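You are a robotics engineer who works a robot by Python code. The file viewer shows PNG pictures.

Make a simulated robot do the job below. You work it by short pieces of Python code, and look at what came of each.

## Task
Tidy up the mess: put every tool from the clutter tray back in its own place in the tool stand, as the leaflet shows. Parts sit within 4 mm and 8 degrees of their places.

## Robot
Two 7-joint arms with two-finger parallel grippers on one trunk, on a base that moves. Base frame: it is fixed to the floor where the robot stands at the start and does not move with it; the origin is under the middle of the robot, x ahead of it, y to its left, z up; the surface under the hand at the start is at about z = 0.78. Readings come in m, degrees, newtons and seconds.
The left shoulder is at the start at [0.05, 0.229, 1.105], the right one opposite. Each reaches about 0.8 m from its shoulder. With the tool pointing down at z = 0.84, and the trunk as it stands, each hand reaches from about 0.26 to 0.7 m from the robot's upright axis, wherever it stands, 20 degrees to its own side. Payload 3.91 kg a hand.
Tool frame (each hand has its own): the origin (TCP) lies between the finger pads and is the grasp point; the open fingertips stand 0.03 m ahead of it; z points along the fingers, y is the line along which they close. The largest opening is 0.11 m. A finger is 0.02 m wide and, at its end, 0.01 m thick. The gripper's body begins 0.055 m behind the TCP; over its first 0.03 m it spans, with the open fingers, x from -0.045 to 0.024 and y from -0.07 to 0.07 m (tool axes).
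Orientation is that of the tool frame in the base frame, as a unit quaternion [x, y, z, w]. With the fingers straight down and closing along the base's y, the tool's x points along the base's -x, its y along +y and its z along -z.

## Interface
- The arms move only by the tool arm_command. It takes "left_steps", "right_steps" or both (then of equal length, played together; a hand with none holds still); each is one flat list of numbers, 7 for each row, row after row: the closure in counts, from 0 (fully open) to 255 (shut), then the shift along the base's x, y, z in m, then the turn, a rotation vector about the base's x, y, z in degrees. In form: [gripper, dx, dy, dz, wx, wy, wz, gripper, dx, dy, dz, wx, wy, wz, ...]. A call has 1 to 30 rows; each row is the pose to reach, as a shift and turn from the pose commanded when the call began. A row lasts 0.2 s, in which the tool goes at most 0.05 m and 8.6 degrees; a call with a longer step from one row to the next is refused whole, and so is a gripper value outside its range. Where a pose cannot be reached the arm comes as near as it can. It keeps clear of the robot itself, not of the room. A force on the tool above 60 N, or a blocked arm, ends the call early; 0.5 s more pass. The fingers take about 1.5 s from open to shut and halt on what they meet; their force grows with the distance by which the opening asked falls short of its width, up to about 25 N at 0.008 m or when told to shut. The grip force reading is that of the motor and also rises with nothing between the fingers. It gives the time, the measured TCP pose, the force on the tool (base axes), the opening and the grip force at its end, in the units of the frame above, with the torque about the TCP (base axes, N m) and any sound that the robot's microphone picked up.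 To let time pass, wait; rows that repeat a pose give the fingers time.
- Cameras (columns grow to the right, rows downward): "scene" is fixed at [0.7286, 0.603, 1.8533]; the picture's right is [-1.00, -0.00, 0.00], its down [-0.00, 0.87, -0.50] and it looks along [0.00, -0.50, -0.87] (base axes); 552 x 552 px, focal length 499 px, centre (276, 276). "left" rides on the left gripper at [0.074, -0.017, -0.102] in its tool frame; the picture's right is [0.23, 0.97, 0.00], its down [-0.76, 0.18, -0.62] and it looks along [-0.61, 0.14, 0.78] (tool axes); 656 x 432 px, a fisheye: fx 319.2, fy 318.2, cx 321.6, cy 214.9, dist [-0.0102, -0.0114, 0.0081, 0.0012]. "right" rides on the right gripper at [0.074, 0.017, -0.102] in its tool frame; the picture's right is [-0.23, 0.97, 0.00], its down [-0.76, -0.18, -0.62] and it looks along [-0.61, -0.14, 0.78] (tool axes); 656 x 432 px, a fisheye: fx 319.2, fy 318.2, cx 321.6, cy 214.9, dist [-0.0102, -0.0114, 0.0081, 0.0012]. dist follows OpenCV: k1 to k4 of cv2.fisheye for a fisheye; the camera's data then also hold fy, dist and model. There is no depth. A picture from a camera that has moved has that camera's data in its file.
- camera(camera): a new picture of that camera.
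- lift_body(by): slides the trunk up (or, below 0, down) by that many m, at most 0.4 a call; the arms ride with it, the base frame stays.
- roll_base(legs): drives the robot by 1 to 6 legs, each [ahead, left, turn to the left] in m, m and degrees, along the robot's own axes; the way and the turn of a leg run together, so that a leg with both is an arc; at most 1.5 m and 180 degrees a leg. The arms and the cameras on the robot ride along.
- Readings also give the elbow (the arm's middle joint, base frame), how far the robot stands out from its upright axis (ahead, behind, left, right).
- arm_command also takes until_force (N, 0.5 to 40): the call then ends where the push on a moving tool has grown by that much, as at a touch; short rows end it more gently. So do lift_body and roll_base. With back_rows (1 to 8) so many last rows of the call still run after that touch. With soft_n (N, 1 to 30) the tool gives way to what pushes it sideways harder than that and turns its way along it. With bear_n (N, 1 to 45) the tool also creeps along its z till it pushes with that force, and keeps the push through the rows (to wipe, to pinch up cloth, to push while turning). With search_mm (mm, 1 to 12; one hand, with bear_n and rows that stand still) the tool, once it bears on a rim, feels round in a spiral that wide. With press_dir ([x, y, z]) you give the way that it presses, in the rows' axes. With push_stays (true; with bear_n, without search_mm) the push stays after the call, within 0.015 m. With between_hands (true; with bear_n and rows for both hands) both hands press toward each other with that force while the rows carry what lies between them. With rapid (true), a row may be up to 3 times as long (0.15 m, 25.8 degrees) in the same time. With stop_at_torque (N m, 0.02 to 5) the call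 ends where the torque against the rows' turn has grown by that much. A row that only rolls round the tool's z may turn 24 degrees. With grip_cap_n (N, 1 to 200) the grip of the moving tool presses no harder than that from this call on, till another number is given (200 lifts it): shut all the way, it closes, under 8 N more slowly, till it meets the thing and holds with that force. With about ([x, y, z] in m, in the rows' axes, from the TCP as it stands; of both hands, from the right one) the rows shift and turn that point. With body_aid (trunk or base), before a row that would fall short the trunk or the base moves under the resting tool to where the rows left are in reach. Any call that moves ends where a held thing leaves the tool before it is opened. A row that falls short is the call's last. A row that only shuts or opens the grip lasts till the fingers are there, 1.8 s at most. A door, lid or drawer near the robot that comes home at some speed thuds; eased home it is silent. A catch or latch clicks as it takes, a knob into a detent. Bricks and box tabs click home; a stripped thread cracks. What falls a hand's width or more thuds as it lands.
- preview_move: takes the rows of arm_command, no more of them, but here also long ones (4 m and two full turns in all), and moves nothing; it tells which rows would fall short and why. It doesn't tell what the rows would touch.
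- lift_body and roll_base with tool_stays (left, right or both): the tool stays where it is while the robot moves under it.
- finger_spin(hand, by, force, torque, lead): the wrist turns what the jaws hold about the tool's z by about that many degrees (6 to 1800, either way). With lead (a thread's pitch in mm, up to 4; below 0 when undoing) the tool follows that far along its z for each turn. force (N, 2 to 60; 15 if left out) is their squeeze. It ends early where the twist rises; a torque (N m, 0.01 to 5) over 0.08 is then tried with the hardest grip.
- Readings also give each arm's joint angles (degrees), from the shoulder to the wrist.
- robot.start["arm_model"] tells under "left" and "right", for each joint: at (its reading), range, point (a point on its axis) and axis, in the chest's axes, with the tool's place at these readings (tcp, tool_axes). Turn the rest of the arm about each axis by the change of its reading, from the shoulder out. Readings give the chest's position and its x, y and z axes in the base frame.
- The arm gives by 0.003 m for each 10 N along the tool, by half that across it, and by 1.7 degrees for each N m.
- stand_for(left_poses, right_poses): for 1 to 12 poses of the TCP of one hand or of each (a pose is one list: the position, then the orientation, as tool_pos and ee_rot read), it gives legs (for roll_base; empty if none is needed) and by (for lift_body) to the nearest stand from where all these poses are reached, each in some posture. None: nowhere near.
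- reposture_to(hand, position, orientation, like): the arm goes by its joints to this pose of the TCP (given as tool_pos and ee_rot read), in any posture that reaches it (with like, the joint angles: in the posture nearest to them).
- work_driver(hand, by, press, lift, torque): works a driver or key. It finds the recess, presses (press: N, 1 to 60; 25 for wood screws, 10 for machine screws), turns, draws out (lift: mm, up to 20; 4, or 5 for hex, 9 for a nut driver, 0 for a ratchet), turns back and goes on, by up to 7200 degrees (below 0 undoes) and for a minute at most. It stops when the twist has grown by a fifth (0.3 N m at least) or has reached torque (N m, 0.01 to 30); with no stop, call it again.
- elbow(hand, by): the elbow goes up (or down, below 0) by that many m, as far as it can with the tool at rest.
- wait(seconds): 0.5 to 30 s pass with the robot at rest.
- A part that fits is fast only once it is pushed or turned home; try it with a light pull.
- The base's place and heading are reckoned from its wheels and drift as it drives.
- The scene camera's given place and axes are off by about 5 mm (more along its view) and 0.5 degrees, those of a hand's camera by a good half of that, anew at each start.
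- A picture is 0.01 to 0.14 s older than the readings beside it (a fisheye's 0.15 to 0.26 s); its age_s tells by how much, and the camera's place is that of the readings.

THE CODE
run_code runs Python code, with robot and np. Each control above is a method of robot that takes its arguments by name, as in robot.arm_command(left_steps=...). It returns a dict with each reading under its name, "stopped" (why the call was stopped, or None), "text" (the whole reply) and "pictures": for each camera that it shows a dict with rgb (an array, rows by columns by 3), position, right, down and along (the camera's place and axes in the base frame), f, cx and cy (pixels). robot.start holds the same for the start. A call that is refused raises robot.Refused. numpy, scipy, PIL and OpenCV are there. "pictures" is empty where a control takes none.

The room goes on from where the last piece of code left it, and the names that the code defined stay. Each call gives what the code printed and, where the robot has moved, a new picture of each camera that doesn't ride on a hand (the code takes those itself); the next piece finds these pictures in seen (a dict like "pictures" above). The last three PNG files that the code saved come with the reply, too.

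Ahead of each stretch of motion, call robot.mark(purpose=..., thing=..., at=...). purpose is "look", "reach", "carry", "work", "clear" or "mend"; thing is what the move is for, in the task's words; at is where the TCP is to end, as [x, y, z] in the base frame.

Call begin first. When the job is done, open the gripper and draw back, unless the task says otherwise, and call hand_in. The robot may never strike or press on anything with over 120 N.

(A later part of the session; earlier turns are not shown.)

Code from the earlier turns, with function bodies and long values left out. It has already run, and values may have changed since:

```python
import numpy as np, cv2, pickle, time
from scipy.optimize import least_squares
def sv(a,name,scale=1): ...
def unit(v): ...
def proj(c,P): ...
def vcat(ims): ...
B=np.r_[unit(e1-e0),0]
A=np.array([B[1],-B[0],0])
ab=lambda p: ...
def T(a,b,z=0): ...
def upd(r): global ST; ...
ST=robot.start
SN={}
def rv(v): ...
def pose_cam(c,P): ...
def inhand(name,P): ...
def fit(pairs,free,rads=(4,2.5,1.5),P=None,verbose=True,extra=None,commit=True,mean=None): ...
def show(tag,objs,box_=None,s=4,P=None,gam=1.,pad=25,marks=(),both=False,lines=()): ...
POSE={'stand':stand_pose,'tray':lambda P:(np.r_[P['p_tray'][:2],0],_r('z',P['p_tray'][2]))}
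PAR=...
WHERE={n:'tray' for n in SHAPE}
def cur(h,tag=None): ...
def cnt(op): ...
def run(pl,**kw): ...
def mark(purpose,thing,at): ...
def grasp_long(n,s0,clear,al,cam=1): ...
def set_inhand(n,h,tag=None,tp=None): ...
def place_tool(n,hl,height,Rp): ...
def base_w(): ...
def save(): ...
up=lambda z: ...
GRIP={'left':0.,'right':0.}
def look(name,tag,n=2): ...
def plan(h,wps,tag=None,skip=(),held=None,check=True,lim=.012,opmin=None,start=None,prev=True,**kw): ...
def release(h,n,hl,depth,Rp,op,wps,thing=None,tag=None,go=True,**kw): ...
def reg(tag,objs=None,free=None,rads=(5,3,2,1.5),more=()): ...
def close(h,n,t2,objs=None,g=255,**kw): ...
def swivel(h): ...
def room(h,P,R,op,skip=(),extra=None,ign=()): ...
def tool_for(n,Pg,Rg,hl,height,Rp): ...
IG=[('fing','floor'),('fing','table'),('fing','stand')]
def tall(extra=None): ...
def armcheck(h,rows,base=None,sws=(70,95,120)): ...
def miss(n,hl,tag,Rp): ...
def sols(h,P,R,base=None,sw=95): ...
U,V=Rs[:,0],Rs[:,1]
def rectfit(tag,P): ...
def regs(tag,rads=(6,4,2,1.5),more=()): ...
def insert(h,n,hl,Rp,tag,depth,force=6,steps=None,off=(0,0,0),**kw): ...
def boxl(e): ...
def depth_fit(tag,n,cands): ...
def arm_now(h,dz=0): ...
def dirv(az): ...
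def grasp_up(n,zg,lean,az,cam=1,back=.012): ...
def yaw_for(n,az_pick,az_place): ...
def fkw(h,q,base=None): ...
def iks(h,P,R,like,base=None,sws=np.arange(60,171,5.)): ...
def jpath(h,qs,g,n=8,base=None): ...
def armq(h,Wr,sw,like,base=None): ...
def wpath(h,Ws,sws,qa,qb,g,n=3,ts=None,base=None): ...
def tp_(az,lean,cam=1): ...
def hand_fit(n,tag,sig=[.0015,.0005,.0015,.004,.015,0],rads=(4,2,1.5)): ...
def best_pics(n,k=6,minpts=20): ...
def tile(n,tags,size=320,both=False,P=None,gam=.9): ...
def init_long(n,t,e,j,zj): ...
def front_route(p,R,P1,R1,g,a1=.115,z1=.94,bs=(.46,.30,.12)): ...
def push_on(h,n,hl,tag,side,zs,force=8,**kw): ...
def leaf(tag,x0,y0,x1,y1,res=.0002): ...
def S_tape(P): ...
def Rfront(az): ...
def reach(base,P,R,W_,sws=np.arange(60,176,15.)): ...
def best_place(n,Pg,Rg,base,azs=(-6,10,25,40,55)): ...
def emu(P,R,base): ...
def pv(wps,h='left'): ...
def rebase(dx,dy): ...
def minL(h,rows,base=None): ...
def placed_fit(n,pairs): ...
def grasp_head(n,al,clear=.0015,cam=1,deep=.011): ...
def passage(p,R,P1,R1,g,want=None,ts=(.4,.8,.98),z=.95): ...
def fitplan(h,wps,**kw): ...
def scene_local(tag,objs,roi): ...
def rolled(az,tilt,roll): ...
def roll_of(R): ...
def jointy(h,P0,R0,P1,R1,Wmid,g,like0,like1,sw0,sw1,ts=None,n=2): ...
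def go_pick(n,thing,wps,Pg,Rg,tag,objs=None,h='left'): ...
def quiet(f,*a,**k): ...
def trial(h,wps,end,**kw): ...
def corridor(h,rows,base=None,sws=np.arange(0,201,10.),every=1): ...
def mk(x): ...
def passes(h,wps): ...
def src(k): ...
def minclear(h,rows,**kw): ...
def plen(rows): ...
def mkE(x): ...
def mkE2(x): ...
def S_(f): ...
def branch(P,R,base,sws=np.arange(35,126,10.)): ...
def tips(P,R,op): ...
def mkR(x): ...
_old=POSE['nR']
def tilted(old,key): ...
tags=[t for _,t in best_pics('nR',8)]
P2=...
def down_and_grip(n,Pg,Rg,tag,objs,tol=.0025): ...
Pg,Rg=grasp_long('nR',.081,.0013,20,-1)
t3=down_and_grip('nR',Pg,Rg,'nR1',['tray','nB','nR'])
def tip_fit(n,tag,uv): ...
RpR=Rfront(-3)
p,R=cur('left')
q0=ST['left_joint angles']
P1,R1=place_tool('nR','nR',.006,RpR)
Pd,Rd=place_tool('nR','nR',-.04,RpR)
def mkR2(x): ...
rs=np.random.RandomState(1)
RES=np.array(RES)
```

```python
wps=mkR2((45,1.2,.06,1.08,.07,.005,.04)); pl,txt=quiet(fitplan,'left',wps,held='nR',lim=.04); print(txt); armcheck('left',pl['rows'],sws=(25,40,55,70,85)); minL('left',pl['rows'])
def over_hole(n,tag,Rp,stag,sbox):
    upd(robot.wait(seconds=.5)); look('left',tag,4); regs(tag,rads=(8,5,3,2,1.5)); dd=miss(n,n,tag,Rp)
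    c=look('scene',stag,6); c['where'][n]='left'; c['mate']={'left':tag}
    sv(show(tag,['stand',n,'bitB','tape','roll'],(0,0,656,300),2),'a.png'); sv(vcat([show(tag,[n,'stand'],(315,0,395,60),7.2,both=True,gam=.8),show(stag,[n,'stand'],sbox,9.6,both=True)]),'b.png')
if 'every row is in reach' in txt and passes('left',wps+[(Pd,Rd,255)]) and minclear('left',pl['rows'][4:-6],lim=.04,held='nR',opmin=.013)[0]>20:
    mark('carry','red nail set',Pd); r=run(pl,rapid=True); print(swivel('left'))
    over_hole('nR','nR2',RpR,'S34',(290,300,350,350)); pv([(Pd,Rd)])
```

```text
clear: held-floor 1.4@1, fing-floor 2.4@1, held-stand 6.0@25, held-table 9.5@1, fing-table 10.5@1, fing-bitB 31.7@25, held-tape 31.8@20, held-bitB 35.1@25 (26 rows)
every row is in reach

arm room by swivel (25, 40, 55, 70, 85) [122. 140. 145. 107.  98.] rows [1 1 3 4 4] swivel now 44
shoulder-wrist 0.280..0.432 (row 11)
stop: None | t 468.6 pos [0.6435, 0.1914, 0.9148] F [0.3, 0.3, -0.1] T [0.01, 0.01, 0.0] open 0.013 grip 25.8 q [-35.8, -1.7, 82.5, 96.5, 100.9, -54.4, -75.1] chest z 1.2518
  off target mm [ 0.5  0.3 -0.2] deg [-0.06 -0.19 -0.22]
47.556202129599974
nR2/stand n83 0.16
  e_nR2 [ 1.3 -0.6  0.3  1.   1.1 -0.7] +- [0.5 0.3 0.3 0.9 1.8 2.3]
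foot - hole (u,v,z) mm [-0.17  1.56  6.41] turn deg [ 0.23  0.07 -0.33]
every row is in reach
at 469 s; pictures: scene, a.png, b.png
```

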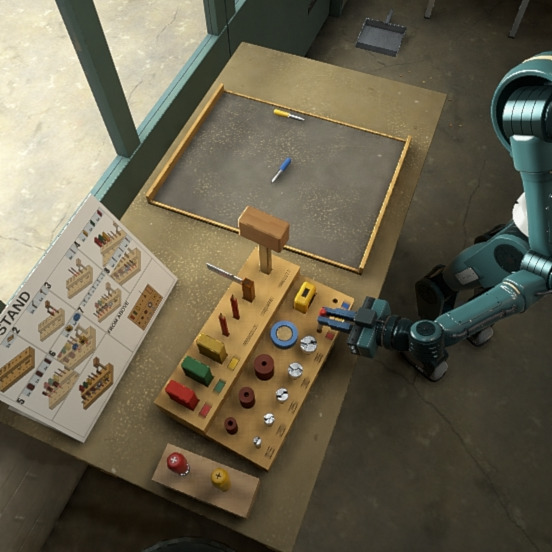

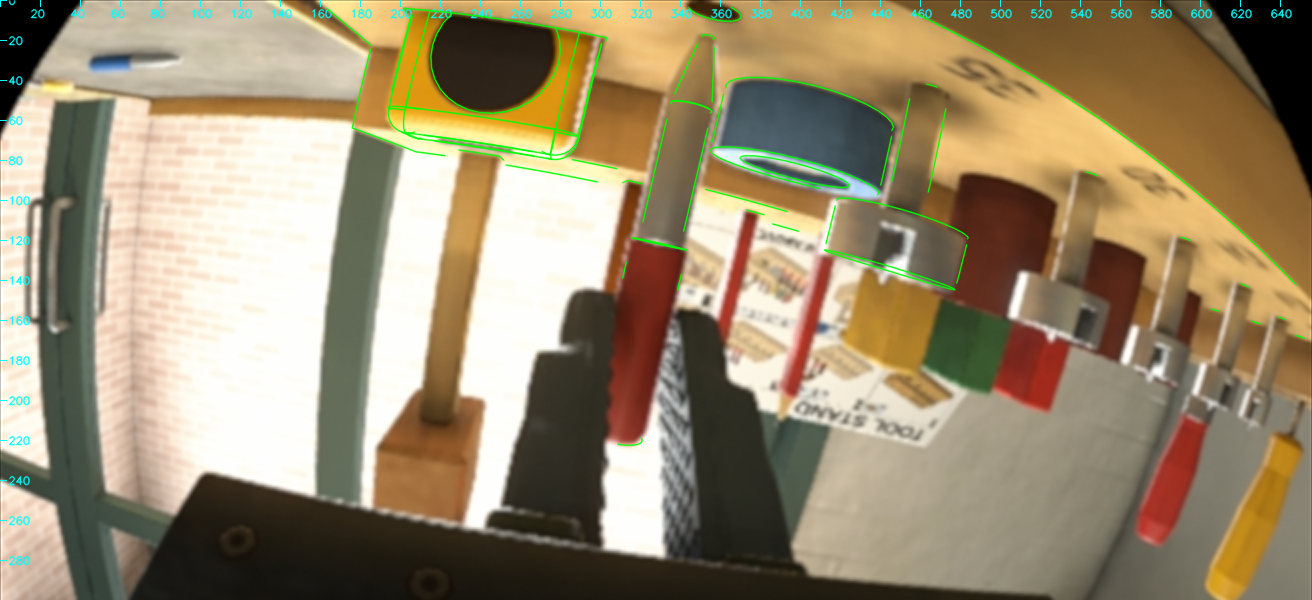

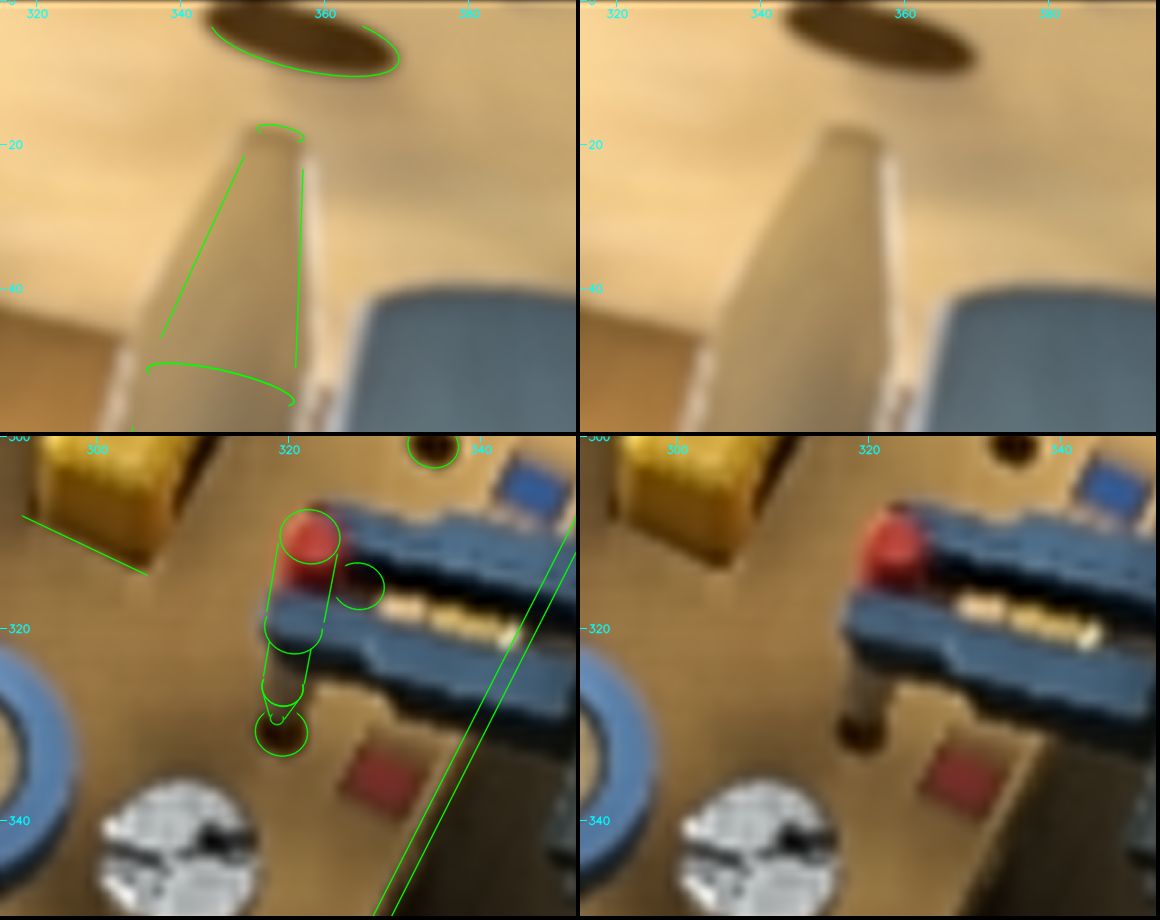

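```python
steps=[.003,0,-.004,-.008,-.012,-.016,-.020,-.024,-.027,-.030,-.032,-.034,-.036,-.038,-.040,-.042,-.044]
r=insert('left','nR','nR',RpR,'nR2',.04,force=7,steps=steps,off=V*.0004); print(r['stopped'])
look('left','nR3',3); PAR['e_nR3']=PAR['e_nR2'].copy(); regs('nR3',rads=(6,4,3,2,1.5)); dd=miss('nR','nR','nR3',RpR); sv(show('nR3',['stand','nR','bitB','tape'],(0,0,656,300),2),'a.png')
```

```text
clear: all over 8 mm (7 rows)
stop: stopped in row 17 (left hand): the force on the tool changed by as much as was asked; the  | t 473.2 pos [0.6414, 0.1906, 0.8708] F [-0.2, 1.4, 1.2] T [0.0, -0.03, 0.01] open 0.013 grip 25.2 q [-31.8, -1.8, 81.9, 89.0, 102.0, -54.7, -83.7] chest z 1.2517
  off target mm [-1.9 -0.3  5.8] deg [-0.09 -0.28  0.2 ]
foot height mm -38.1
stopped in row 17 (left hand): the force on the tool changed by as much as was asked; the commanded pose now lies on the row's line, as far along as the tool got
nR3/stand n99 0.30
  e_nR3 [ 0.9  1.1 -0.4  0.7  3.   2.6] +- [0.3 0.6 0.1 1.  1.9 2.9]
foot - hole (u,v,z) mm [ -0.58  -0.54 -38.48] turn deg [0.23 0.03 0.38]
at 473 s; pictures: scene, a.png
```

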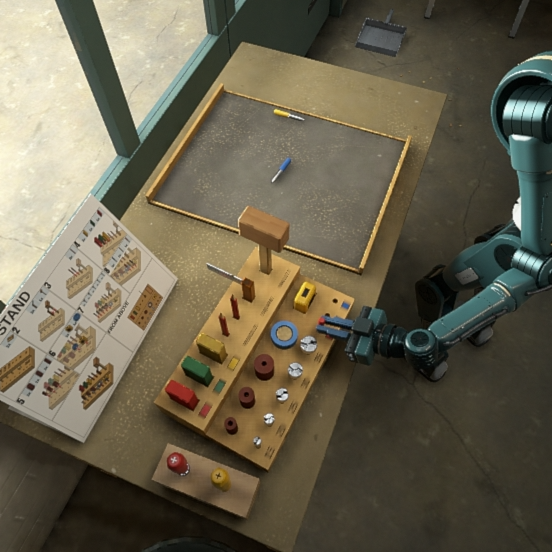

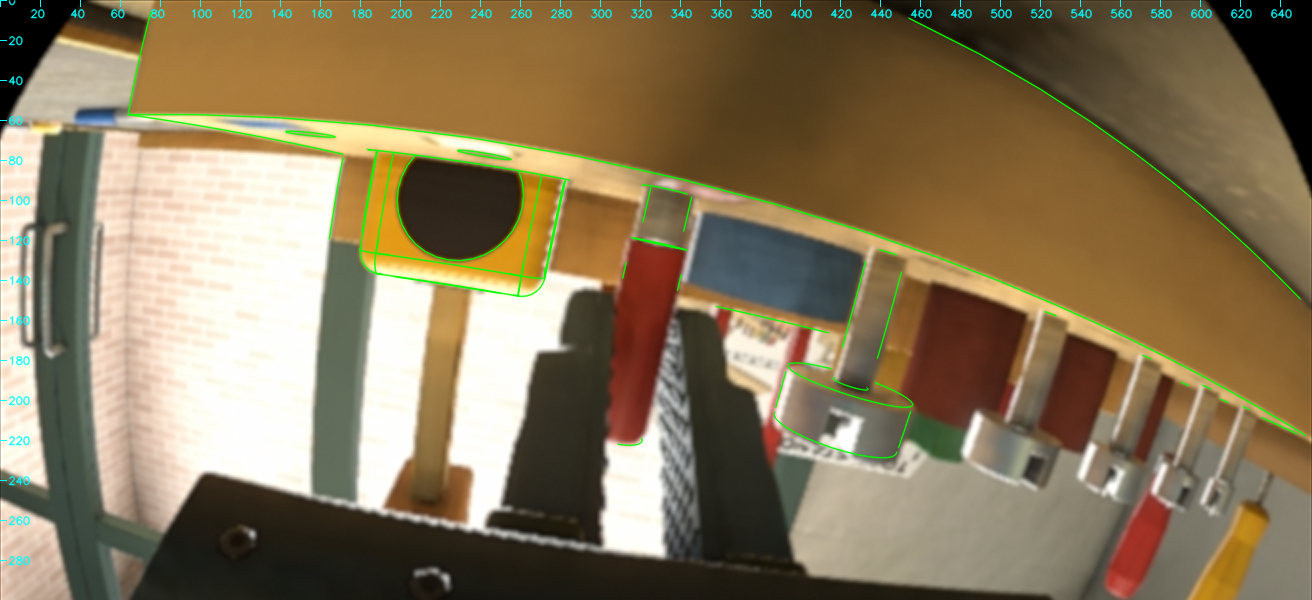

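```python
p,R=cur('left'); back=-unit(R[:,2]*[1,1,0])
r=release('left','nR','nR',.0385,RpR,.027,[up(.02)+back*.028],'red nail set'); save()
look('left','nR4',3); regs('nR4'); sv(show('nR4',['stand','nR','bitB','tape'],(0,0,656,300),2),'a.png'); placed_fit('nR',['nR4'])
W_=tall(); print(base_w())
for al in (14,20):
    Pg,Rg=grasp_long('nB',.081,.0013,al,-1); print('nB',al,roll_of(Rg),ab(Pg),branch(Pg,Rg,base_w()),[(az,branch(*tool_for('nB',Pg,Rg,'nB',z,Rfront(az)),base_w())) for az in (-20,-10,0) for z in (.03,-.04)]); sols('left',Pg,Rg,sw=50)
for al in (0,6,12):
    Pg,Rg=grasp_long('nY',.081,.0013,al,-1); print('nY',al,roll_of(Rg),ab(Pg),room('left',Pg,Rg,.026,skip=('nY',),ign=IG),room('left',*tool_for('nY',Pg,Rg,'nY',-.04,Rfront(0)),.024,skip=('nY',)))
    for base in [(-.312,-.25,-55,.02),(-.312,-.25,-55,.08),(-.312,-.3,-65,.05),(-.312,-.3,-65,.147),(-.312,-.25,-70,.05),(-.312,-.25,-70,.12),(-.312,-.3,-80,.1)]:
        print('   ',base,branch(Pg,Rg,base),[branch(*tool_for('nY',Pg,Rg,'nY',-.04,Rfront(az)),base) for az in (-6,10,25)])
```

```text
clear: fing-nR 5.8@1 (5 rows)
stop: None | t 474.7 pos [0.6156, 0.2028, 0.8894] F [-0.9, -0.7, 0.0] T [0.02, 0.02, -0.03] open 0.0273 grip 0.0 q [-35.2, -4.8, 84.0, 93.2, 103.6, -56.9, -81.6] chest z 1.2518
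  off target mm [-0.1  1.  -1.4] deg [0.08 0.57 0.25]
nR4/stand n100 0.13
  e_nR4 [ 2.7 -1.6 -1.4  1.2  1.7 -1.6] +- [0.4 0.6 0.2 1.1 2.1 2.3]
nR depth 38.4 tilt [ 0.3 -0. ]
(-0.314, -0.102, -32.5, 0.148)
nB 14 (80, 14, 0) [ 0.357 -0.065] (10, 42) [(-20, (5, 101)), (-20, (6, 88)), (-10, (5, 108)), (-10, (6, 95)), (0, (2, 114)), (0, (3, 101))]
[[48, 26, -39, 43, 32, -86, -62], [48, 26, -39, 43, -148, 86, 118]]
nB 20 (80, 20, 0) [ 0.357 -0.069] (10, 38) [(-20, (5, 105)), (-20, (6, 93)), (-10, (5, 112)), (-10, (6, 99)), (0, (2, 118)), (0, (4, 105))]
[[50, 23, -41, 39, 27, -88, -60], [50, 23, -41, 39, -153, 88, 120]]
nY 0 (0, 0, -179) [ 0.437 -0.248] (2.3, 'fing', 'tray') (12.7, 'fing', 'nR')
    (-0.312, -0.25, -55, 0.02) (9, 58) [(4, 36), (4, 63), (3, 80)]
    (-0.312, -0.25, -55, 0.08) (10, 51) [(0, 0), (3, 49), (3, 68)]
    (-0.312, -0.3, -65, 0.05) (10, 63) [(0, 0), (0, 0), (3, 41)]
    (-0.312, -0.3, -65, 0.147) (10, 48) [(0, 0), (0, 0), (0, 0)]
    (-0.312, -0.25, -70, 0.05) (9, 64) [(0, 0), (3, 23), (3, 55)]
    (-0.312, -0.25, -70, 0.12) (10, 54) [(0, 0), (0, 0), (3, 30)]
    (-0.312, -0.3, -80, 0.1) (7, 57) [(0, 0), (0, 0), (0, 0)]
nY 6 (179, 6, 0) [ 0.441 -0.248] (2.3, 'fing', 'tray') (12.7, 'fing', 'nR')
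    (-0.312, -0.25, -55, 0.02) (10, 47) [(4, 43), (4, 68), (4, 83)]
    (-0.312, -0.25, -55, 0.08) (10, 38) [(5, 17), (4, 55), (4, 73)]
    (-0.312, -0.3, -65, 0.05) (9, 53) [(0, 0), (0, 0), (4, 48)]
    (-0.312, -0.3, -65, 0.147) (10, 34) [(0, 0), (0, 0), (0, 0)]
    (-0.312, -0.25, -70, 0.05) (10, 54) [(0, 0), (4, 34), (4, 60)]
    (-0.312, -0.25, -70, 0.12) (10, 43) [(0, 0), (0, 0), (3, 41)]
    (-0.312, -0.3, -80, 0.1) (8, 47) [(0, 0), (0, 0), (0, 0)]
nY 12 (179, 12, 0) [ 0.444 -0.248] (2.3, 'fing', 'tray') (12.7, 'fing', 'nR')
    (-0.312, -0.25, -55, 0.02) (10, 32) [(3, 48), (4, 71), (4, 86)]
    (-0.312, -0.25, -55, 0.08) (0, 0) [(4, 31), (5, 60), (5, 77)]
    (-0.312, -0.3, -65, 0.05) (10, 41) [(0, 0), (0, 0), (4, 53)]
    (-0.312, -0.3, -65, 0.147) (0, 0) [(0, 0), (0, 0), (0, 0)]
    (-0.312, -0.25, -70, 0.05) (10, 42) [(0, 0), (4, 41), (4, 64)]
    (-0.312, -0.25, -70, 0.12) (10, 25) [(0, 0), (0, 0), (4, 48)]
    (-0.312, -0.3, -80, 0.1) (10, 31) [(0, 0), (0, 0), (0, 0)]
at 475 s; pictures: scene, a.png
```

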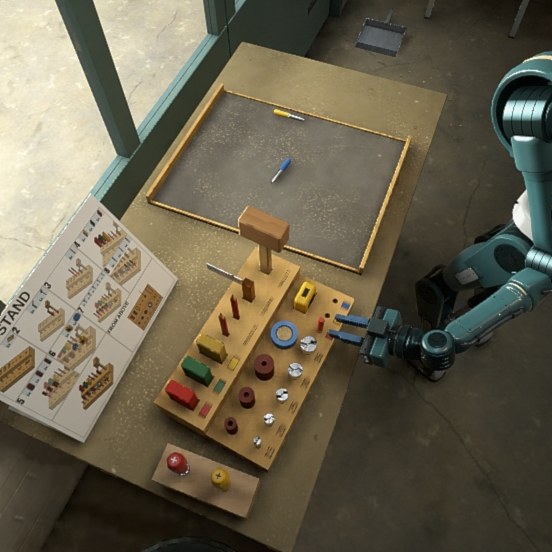

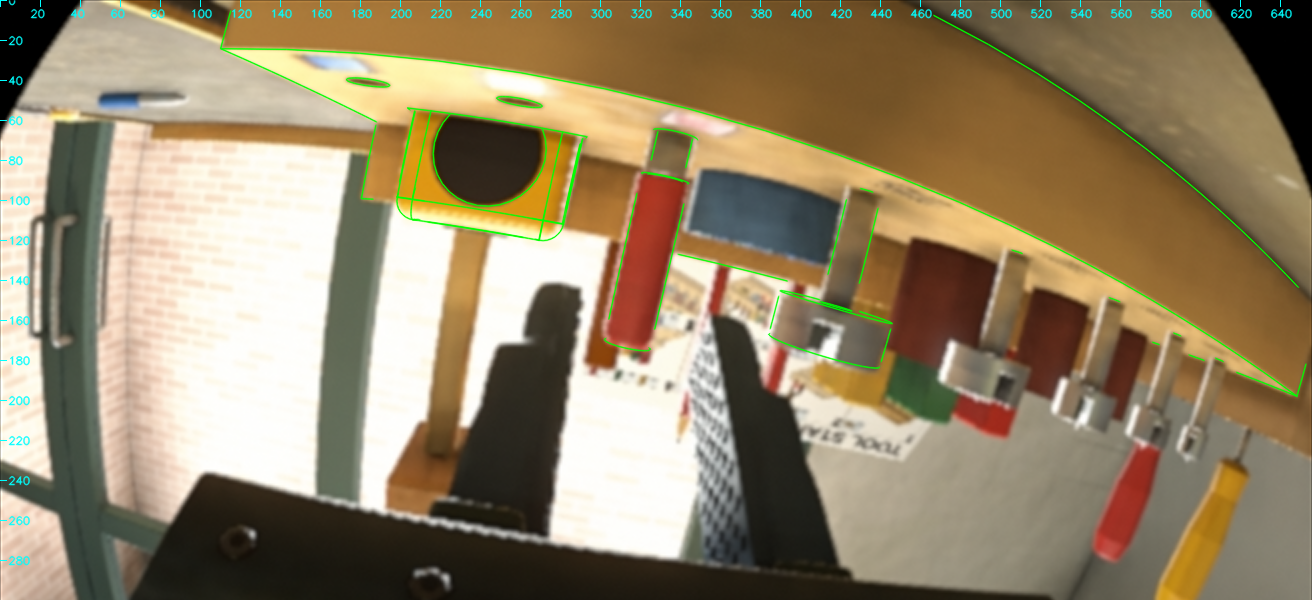

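```python
Pg,Rg=grasp_long('nB',.081,.0013,17,-1); g=GRIP['left']; p,R=cur('left'); q0=ST['left_joint angles']; Pe=Pg+up(.06)-A*.02+B*.01; sw0=swivel('left'); print(sw0)
def mkB(x):
    sw1,pw,a1,z1,a2,z2=x
    Wm=[T(a1,.24,z1),T(a2,.06,z2)]
    wj,_=quiet(jointy,'left',p+up(.02),R,Pe,Rg,Wm,g,q0,[45,25,-40,50,30,-90,-61],sw0,sw1,np.linspace(0,1,4)**pw,3)
    return wj+[(Pg+up(.024),Rg,g,.7)]
rs=np.random.RandomState(1); RES=[]
for i in range(40):
    x=rs.uniform([40,.8,-.10,.98,.05,1.0],[70,2,-.02,1.04,.16,1.06]); w_=mkB(x); ok=passes('left',w_+[(Pg,Rg,g)])
    pl,_=quiet(fitplan,'left',w_,check=False); mc=minclear('left',pl['rows'][2:-4],lim=.04)[0] if ok else -1
    RES.append(np.r_[x[:6],ok,mc,plen(pl['rows']),len(pl['rows'])])
RES=np.array(RES); print(RES[:,6].mean()); print(RES[RES[:,7].argsort()][-20:])
```

```text
48.95641375776805
1.0
[[ 41.98    1.707  -0.04    1.035   0.128   1.007   1.     23.2     0.747 162.     26.   ]
 [ 58.599   1.795  -0.087   0.981   0.058   1.029   1.     24.5     0.822 181.     30.   ]
 [ 65.342   1.886  -0.063   1.013   0.138   1.017   1.     25.3     0.754 171.     27.   ]
 [ 45.588   1.215  -0.068   1.012   0.096   1.041   1.     26.1     0.729 161.     27.   ]
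 [ 58.892   1.052  -0.04    0.984   0.079   1.048   1.     27.      0.747 168.     27.   ]
 [ 58.503   1.939  -0.024   1.013   0.151   1.038   1.     27.2     0.719 168.     26.   ]
 [ 48.098   1.875  -0.066   1.038   0.123   1.037   1.     27.7     0.756 167.     27.   ]
 [ 43.93    1.771  -0.072   1.036   0.114   1.053   1.     28.      0.749 165.     27.   ]
 [ 42.159   1.961  -0.055   0.992   0.078   1.045   1.     29.      0.777 172.     28.   ]
 [ 51.846   1.956  -0.086   0.988   0.065   1.03    1.     29.6     0.81  178.     29.   ]
 [ 48.413   1.747  -0.092   1.007   0.15    1.018   1.     30.9     0.731 164.     26.   ]
 [ 56.585   1.81   -0.09    0.997   0.114   1.058   1.     31.2     0.754 172.     28.   ]
 [ 44.178   1.769  -0.068   0.99    0.152   1.021   1.     32.1     0.712 163.     26.   ]
 [ 66.578   1.229  -0.027   1.017   0.052   1.056   1.     32.3     0.805 175.     28.   ]
 [ 51.7     1.383  -0.052   1.013   0.152   1.055   1.     32.5     0.694 160.     25.   ]
 [ 46.134   1.854  -0.098   1.02    0.096   1.034   1.     32.8     0.778 170.     28.   ]
 [ 60.727   1.997  -0.086   0.988   0.153   1.042   1.     32.8     0.732 171.     27.   ]
 [ 60.595   1.802  -0.099   1.025   0.159   1.045   1.     33.      0.739 167.     27.   ]
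 [ 66.292   1.874  -0.093   0.982   0.069   1.053   1.     33.1     0.814 183.     30.   ]
 [ 54.708   1.519  -0.099   1.016   0.098   1.048   1.     35.      0.764 169.     28.   ]]
at 475 s; pictures: scene
```

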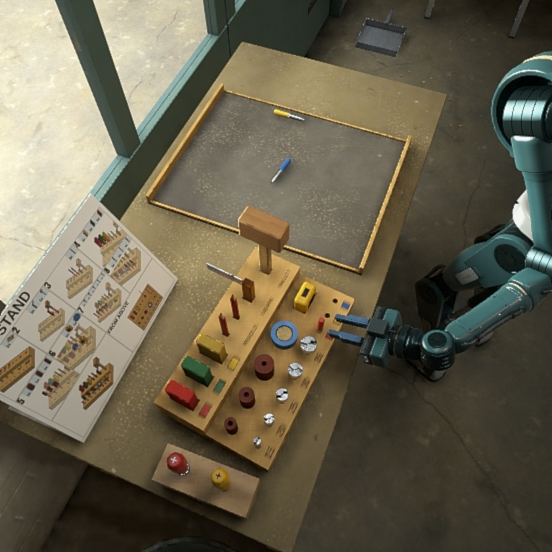

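```python
wps=mkB((52,1.4,-.055,1.01,.152,1.05)); pl,txt=quiet(fitplan,'left',wps,lim=.04); print(txt); armcheck('left',pl['rows'],sws=(25,40,55,70,85)); minL('left',pl['rows'])
for P,R_,*_ in wps: print(ab(P),round(P[2],3),roll_of(R_),end=' | ')
if 'every row is in reach' in txt and passes('left',wps+[(Pg,Rg,g)]) and minclear('left',pl['rows'][2:-4],lim=.04)[0]>20:
    ok=go_pick('nB','blue nail set',wps,Pg,Rg,'nB1',objs=['tray','nB','stand']); print(ok)
```

```text
clear: fing-nR 13.9@2, fing-nB 16.9@24, fing-floor 25.3@24, fing-bitB 32.0@1, fing-table 33.4@24 (25 rows)
every row is in reach

arm room by swivel (25, 40, 55, 70, 85) [131. 144. 127. 102. 101.] rows [17 17 19 19 18] swivel now 49
shoulder-wrist 0.304..0.575 (row 11)
[0.063 0.302] 0.915 (-14, 68, -180) | [0.072 0.214] 0.919 (-27, 65, -180) | [0.068 0.125] 0.922 (-43, 62, 179) | [0.061 0.035] 0.91 (-72, 53, -179) | [ 0.082 -0.006] 0.894 (-90, 41, -174) | [ 0.143 -0.03 ] 0.883 (-95, 29, -167) | [ 0.21  -0.044] 0.87 (-91, 14, -160) | [ 0.279 -0.053] 0.869 (10, 3, -62) | [ 0.337 -0.057] 0.882 (80, 17, 0) | [ 0.357 -0.067] 0.846 (80, 17, 0) | clear: all over 12 mm (25 rows)
stop: None | t 480.3 pos [0.7457, -0.3364, 0.8445] F [0.0, -0.5, 0.4] T [-0.02, -0.01, 0.0] open 0.0273 grip 0.0 q [47.1, 25.0, -33.4, 47.0, 25.3, -92.7, -62.8] chest z 1.2518
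  off target mm [ 0.7 -1.7 -1.5] deg [-0.19  0.09 -0.37]
swivel 44
nB1/tray n42 0.26; nB1/nB n43 0.37
  e_nB1 [ 1.2  1.1 -0.1  1.2  1.8  2.1] +- [0.1 0.2 0.3 1.5 0.9 1.3]
hand - grasp [ 1.9 -0.6 22.7]
nB1/nB n44 0.34
  p_nB [  760.9  -281.7 -2110.9] +- [0.2 0.2 4.4]
shift [ 0.1 -0.1 -3.8]
True
at 480 s; pictures: scene, a.png, b.png
```

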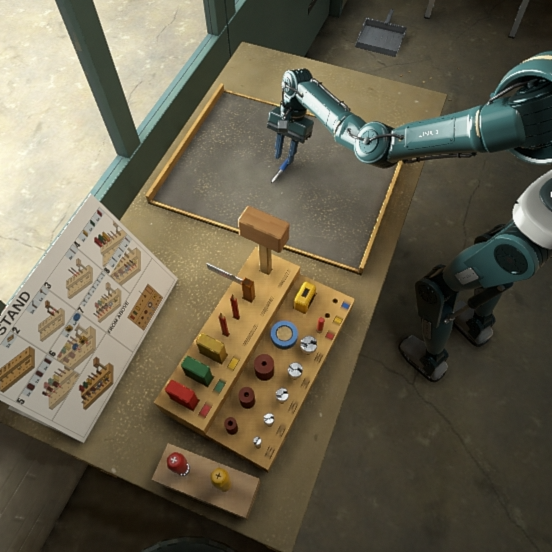

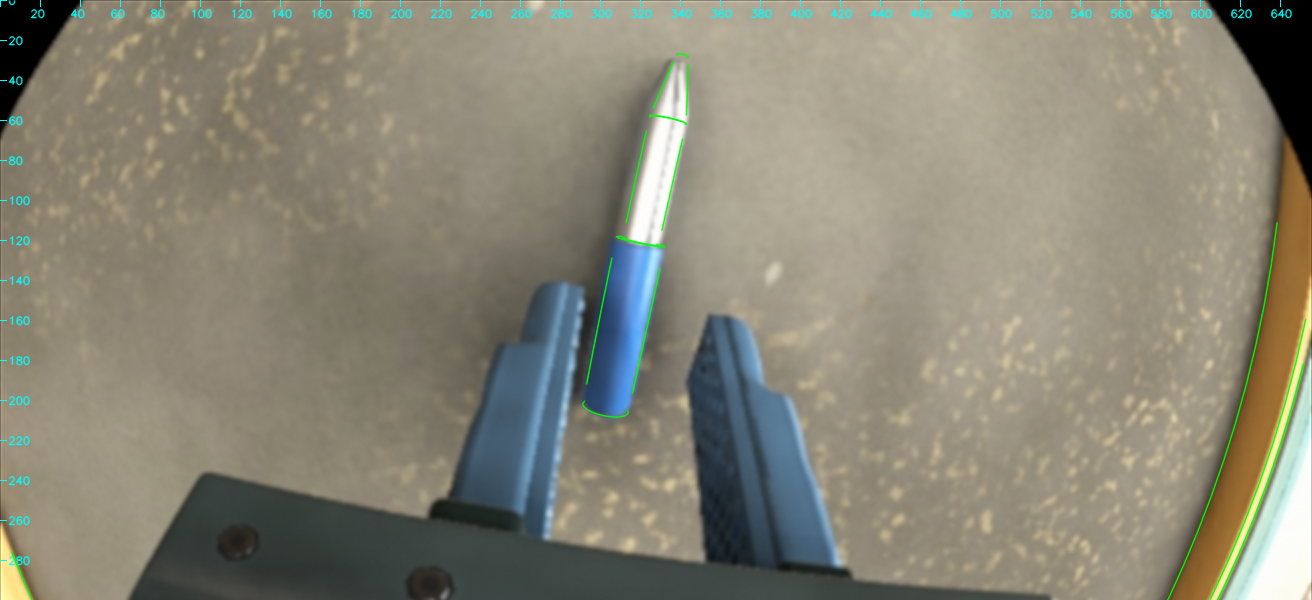

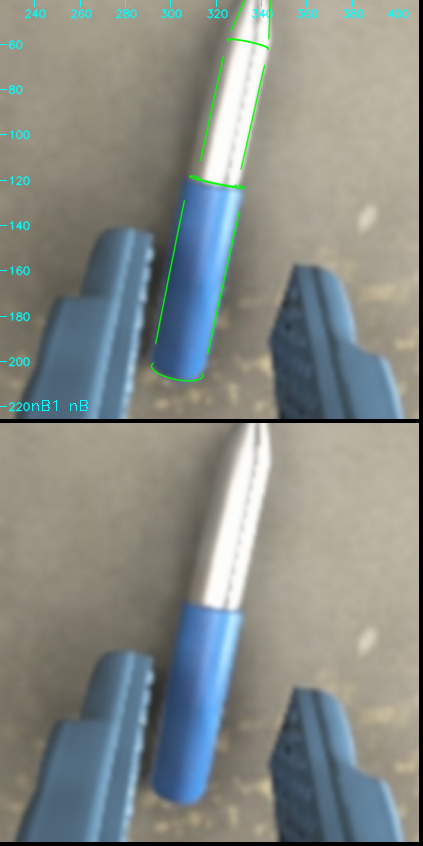

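```python
ks=[k for k,v in PAR.items() if len(v)>=4 and abs(v-.0064).min()<1e-4 and abs(v-.0976).min()<1e-4]; print(ks,[PAR[k] for k in ks])
for k in ks:
    v=PAR[k]; v[np.abs(v-.0064).argmin()]=.0071; v[np.abs(v-.0047).argmin()]=.0055
reg('nB1',['tray','nB'],rads=(3,2,1.5)); fit([('nB1','nB')],{'p_nB':[.001,.001,.02]},rads=(3,2,1.5))
Pg,Rg=grasp_long('nB',.081,.0013,17,-1)
t3=down_and_grip('nB',Pg,Rg,'nB1',['tray','nB']); print(t3)
```

```text
['nail'] [array([0.018, 0.051, 0.098, 0.005, 0.006])]
nB1/tray n43 0.24; nB1/nB n46 0.34
  e_nB1 [ 1.6  0.3 -0.1  1.6  2.1  0.9] +- [0.1 0.2 0.3 1.6 0.8 1.2]
nB1/nB n47 0.29
  p_nB [  760.8  -281.6 -2108.5] +- [0.2 0.2 3.9]
clear: fing-floor 1.3@4, fing-nB 5.7@3, fing-table 9.4@4 (5 rows)
stop: None | t 481.9 pos [0.7427, -0.3324, 0.8236] F [0.9, -0.6, 0.5] T [-0.01, -0.04, 0.01] open 0.0273 grip 0.0 q [46.3, 23.9, -33.6, 43.8, 24.8, -89.4, -62.4] chest z 1.2517
  off target mm [-2.2  2.3  1.6] deg [-0.02  0.15  0.15]
nB1d/tray n30 0.34; nB1d/nB n45 0.26
  e_nB1d [ 0.8 -1.  -0.1  1.   1.1 -0.6] +- [0.1 0.2 0.5 1.7 1.5 0.9]
left to go (tool axes) [-0.4  2.1  1.6] z -1.7
None
at 482 s; pictures: scene, a.png
```

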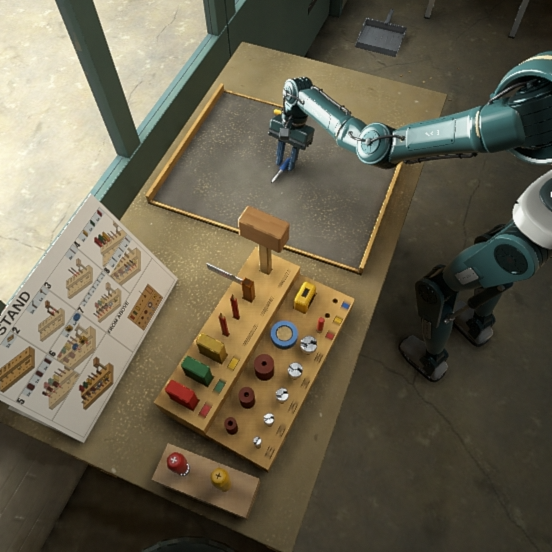

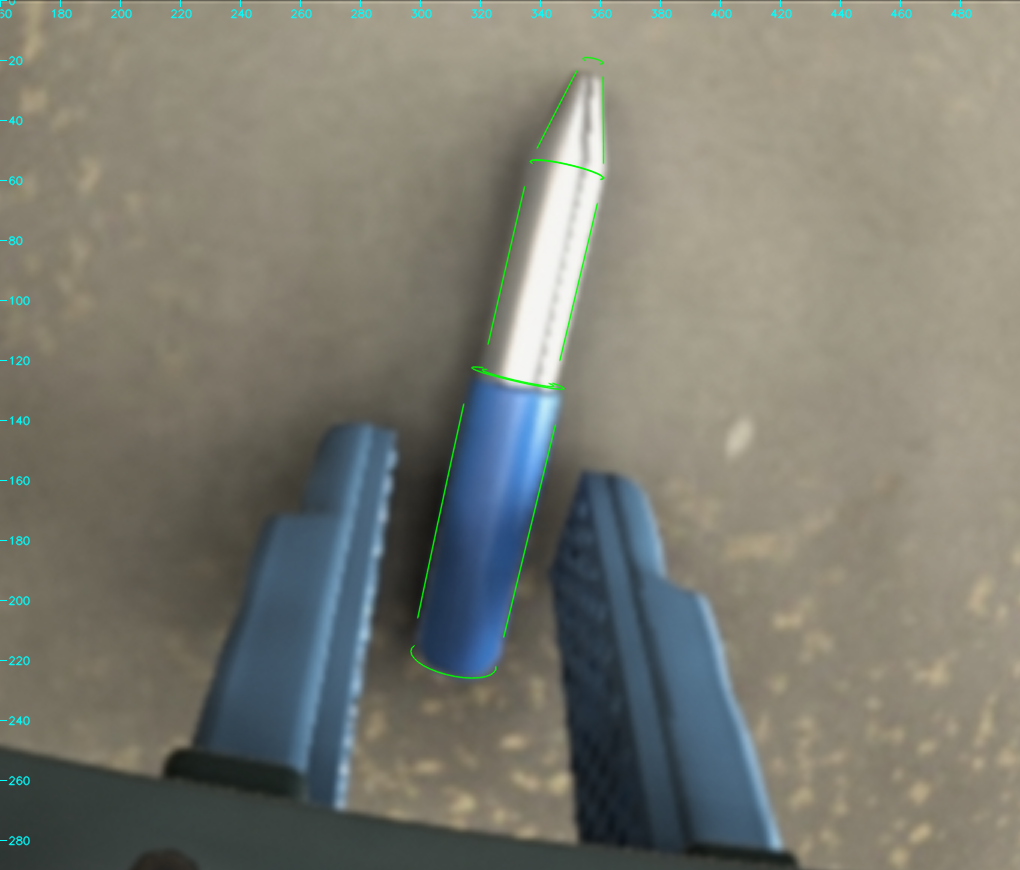

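```python
s=cur('left','nB1d')+(GRIP['left'],); d=(Pg-s[0])*[.7,.7,.9]
r=run(dict(h='left',rows=[(s[0]+d,s[1],cnt(.022)),(s[0]+d,s[1],255)],start=s))
t3='nB1g'; look('left',t3,3); SN[t3]['where']['nB']='left'; PAR['e_'+t3]=PAR['e_nB1d'].copy(); reg(t3,['tray'],rads=(3,2,1.5))
print(np.round((cur('left',t3)[0]-Pg)*1e3,1))
WHERE['nB']='tray'; set_inhand('nB','left',t3); PAR['h_nB']=np.array([0,.0004,0,0,0,.008]); sv(show(t3,['nB'],(260,0,400,240),3.5,both=True),'b.png')
```

```text
stop: None | t 482.5 pos [0.7442, -0.3345, 0.8226] F [-0.7, 0.3, -0.2] T [0.03, 0.02, -0.01] open 0.0127 grip 25.4 q [47.2, 23.2, -33.9, 41.9, 24.5, -89.0, -62.9] chest z 1.2518
  off target mm [-0.2 -0.1  0.4] deg [ 0.44 -0.01  0.04]
Traceback (most recent call last):
  File "code267", line 3, in <module>
    t3='nB1g'; look('left',t3,3); SN[t3]['where']['nB']='left'; PAR['e_'+t3]=PAR['e_nB1d'].copy(); reg(t3,['tray'],rads=(3,2,1.5))
                                                                                                   ~~~^^^^^^^^^^^^^^^^^^^^^^^^^^^^
KeyError: 'nB'
at 483 s; pictures: scene
```

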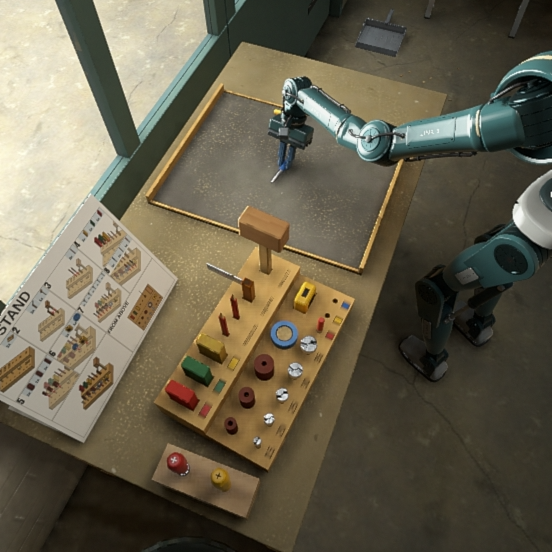

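```python
WHERE['nB']='tray'; set_inhand('nB','left',t3); reg(t3,['tray'],rads=(3,2,1.5)); print(np.round((cur('left',t3)[0]-Pg)*1e3,1))
WHERE['nB']='tray'; set_inhand('nB','left',t3); PAR['h_nB']=np.array([0,.0004,0,0,0,.008]); hand_fit('nB',t3,sig=[.001,.0005,.0005,.005,.002,.01],rads=(3,2,1.5)); sv(show(t3,['nB'],(260,0,400,240),3.5,both=True),'b.png')
RpN=Rfront(-12); p,R=cur('left'); q0=ST['left_joint angles']; P1,R1=place_tool('nB','nB',.006,RpN); Pd,Rd=place_tool('nB','nB',-.042,RpN)
print(room('left',Pd,Rd,.026,skip=('nB',))); sols('left',Pd,Rd,sw=45); sols('left',P1,R1,sw=45); print(ab(P1),P1[2],ab(P1-R1[:,2]*.19))
def mkB2(x):
    sw1,pw,a2,b2,z2,z0,dz=x
    Wm=[T(a2,b2,z2)]
    wj,_=quiet(jointy,'left',p+up(z0)-A*.01,R,P1+up(dz)-A*.005-B*.015,R1,Wm,255,q0,[-35,-5,80,100,105,-55,-85],44,sw1,1-(1-np.linspace(0,1,3))**pw,4)
    return [(p+up(z0*.7),R,255,.8)]+wj+[(P1+up(.02),R1,255,.7),(P1,R1,255,.5)]
rs=np.random.RandomState(1); RES=[]
for i in range(40):
    x=rs.uniform([35,.9,.06,.07,1.02,.05,.035],[60,2.,.16,.14,1.09,.08,.05]); w_=mkB2(x); ok=passes('left',w_+[(Pd,Rd,255)])
    pl,_=quiet(fitplan,'left',w_,check=False); mc=minclear('left',pl['rows'][4:-6],lim=.04,held='nB',opmin=.013)[0] if ok else -1
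    RES.append(np.r_[x,ok,mc,plen(pl['rows']),len(pl['rows'])])
RES=np.array(RES); print(RES[:,7].mean()); print(RES[RES[:,8].argsort()][-16:])
```

```text
nB1g/tray n37 0.52
  e_nB1g [-0.1 -0.9 -1.2  0.6  0.9  1. ] +- [0.8 0.5 0.5 1.8 1.6 1.6]
[-0.7 -0.6 -0.3]
nB1g/nB n30 0.23
  h_nB [-0.9  0.2  0.   0.1  0.   8.7] +- [0.3 0.2 0.5 4.9 2.  6.1]
(19.7, 'fing', 'stand')
[[-30, -10, 79, 96, 103, -60, -90], [-30, -10, 79, 96, -77, 60, 90]]
[[-32, -11, 81, 105, 101, -61, -80], [-32, -11, 81, 105, -79, 61, 100]]
[0.067 0.309] 0.9119853568699382 [-0.111  0.347]
1.0
[[ 41.748   1.885   0.103   0.138   1.066   0.069   0.037   1.     36.9     0.627 151.     24.   ]
 [ 59.207   1.245   0.129   0.131   1.083   0.053   0.036   1.     37.1     0.595 149.     24.   ]
 [ 50.301   0.959   0.102   0.118   1.084   0.05    0.05    1.     37.8     0.61  144.     24.   ]
 [ 42.011   1.768   0.07    0.101   1.084   0.059   0.039   1.     38.8     0.698 159.     26.   ]
 [ 35.072   1.579   0.093   0.107   1.082   0.061   0.049   1.     39.4     0.661 151.     25.   ]
 [ 39.246   1.866   0.07    0.099   1.087   0.066   0.045   1.     40.      0.712 159.     26.   ]
 [ 50.584   0.917   0.153   0.118   1.09    0.055   0.037   1.     40.      0.576 142.     23.   ]
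 [ 42.888   1.655   0.143   0.071   1.073   0.08    0.046   1.     40.      0.681 158.     26.   ]
 [ 35.349   1.158   0.122   0.136   1.087   0.067   0.049   1.     40.      0.594 140.     23.   ]
 [ 58.12    1.19    0.067   0.121   1.074   0.077   0.049   1.     40.      0.671 153.     26.   ]
 [ 52.825   1.516   0.061   0.075   1.088   0.067   0.038   1.     40.      0.751 168.     27.   ]
 [ 41.308   1.718   0.08    0.111   1.088   0.075   0.039   1.     40.      0.68  156.     25.   ]
 [ 48.821   1.826   0.072   0.09    1.061   0.079   0.043   1.     40.      0.735 165.     27.   ]
 [ 58.315   1.666   0.067   0.123   1.073   0.078   0.046   1.     40.      0.694 159.     26.   ]
 [ 43.618   1.934   0.118   0.132   1.079   0.077   0.042   1.     40.      0.638 152.     25.   ]
 [ 49.671   1.725   0.146   0.123   1.069   0.076   0.04    1.     40.      0.621 152.     25.   ]]
at 483 s; pictures: scene, b.png
```

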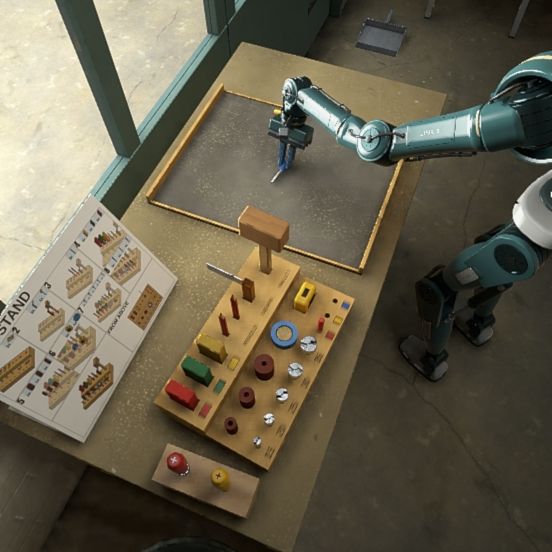

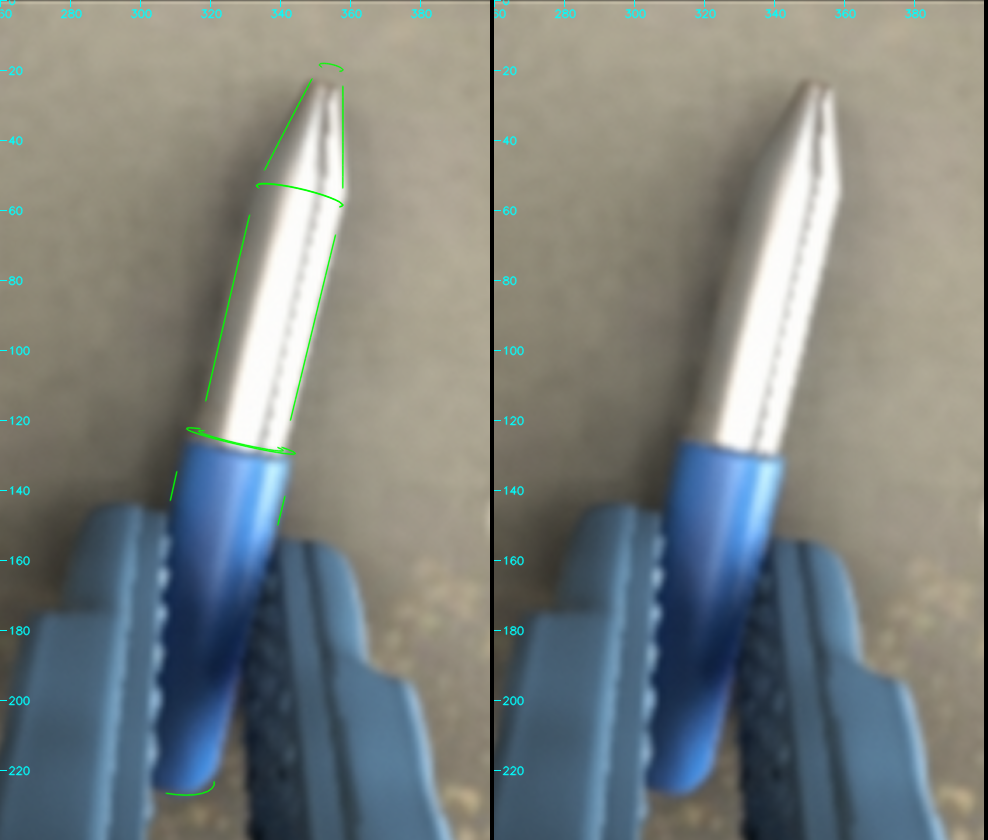

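```python
P1,R1=place_tool('nB','nB',.004,RpN); Pd,Rd=place_tool('nB','nB',-.044,RpN)
wps=mkB2((46,1.05,.14,.125,1.087,.058,.042)); pl,txt=quiet(fitplan,'left',wps,held='nB',lim=.04); print(txt); armcheck('left',pl['rows'],sws=(25,40,55,70,85)); minL('left',pl['rows'])
if 'every row is in reach' in txt and passes('left',wps+[(Pd,Rd,255)]) and minclear('left',pl['rows'][4:-6],lim=.04,held='nB',opmin=.013)[0]>20:
    mark('carry','blue nail set',Pd); r=run(pl,rapid=True); print(swivel('left'))
    over_hole('nB','nB2',RpN,'S35',(305,268,365,318)); pv([(Pd,Rd)])
```

```text
clear: held-stand 4.0@22, held-floor 4.1@1, fing-floor 5.2@1, held-table 12.2@1, fing-table 13.3@1 (23 rows)
every row is in reach

arm room by swivel (25, 40, 55, 70, 85) [133. 138. 123. 101. 103.] rows [ 7 10  5  5  5] swivel now 44
shoulder-wrist 0.307..0.584 (row 12)
stop: None | t 487.3 pos [0.6069, 0.1192, 0.9096] F [0.3, 0.3, -1.3] T [0.01, 0.01, 0.0] open 0.0126 grip 25.1 q [-46.2, -6.5, 67.2, 104.6, 115.5, -46.8, -86.4] chest z 1.2519
  off target mm [-0.5 -0.4 -0.4] deg [-0.13  0.24  0.12]
63.598848926760695
nB2/stand n81 0.17
  e_nB2 [ 1.5  0.1  0.1  0.6  0.3 -0.9] +- [0.7 0.4 0.3 1.6 1.6 3.1]
foot - hole (u,v,z) mm [0.08 0.5  3.86] turn deg [-0.19 -0.21  0.11]
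every row is in reach
at 488 s; pictures: scene, a.png, b.png
```

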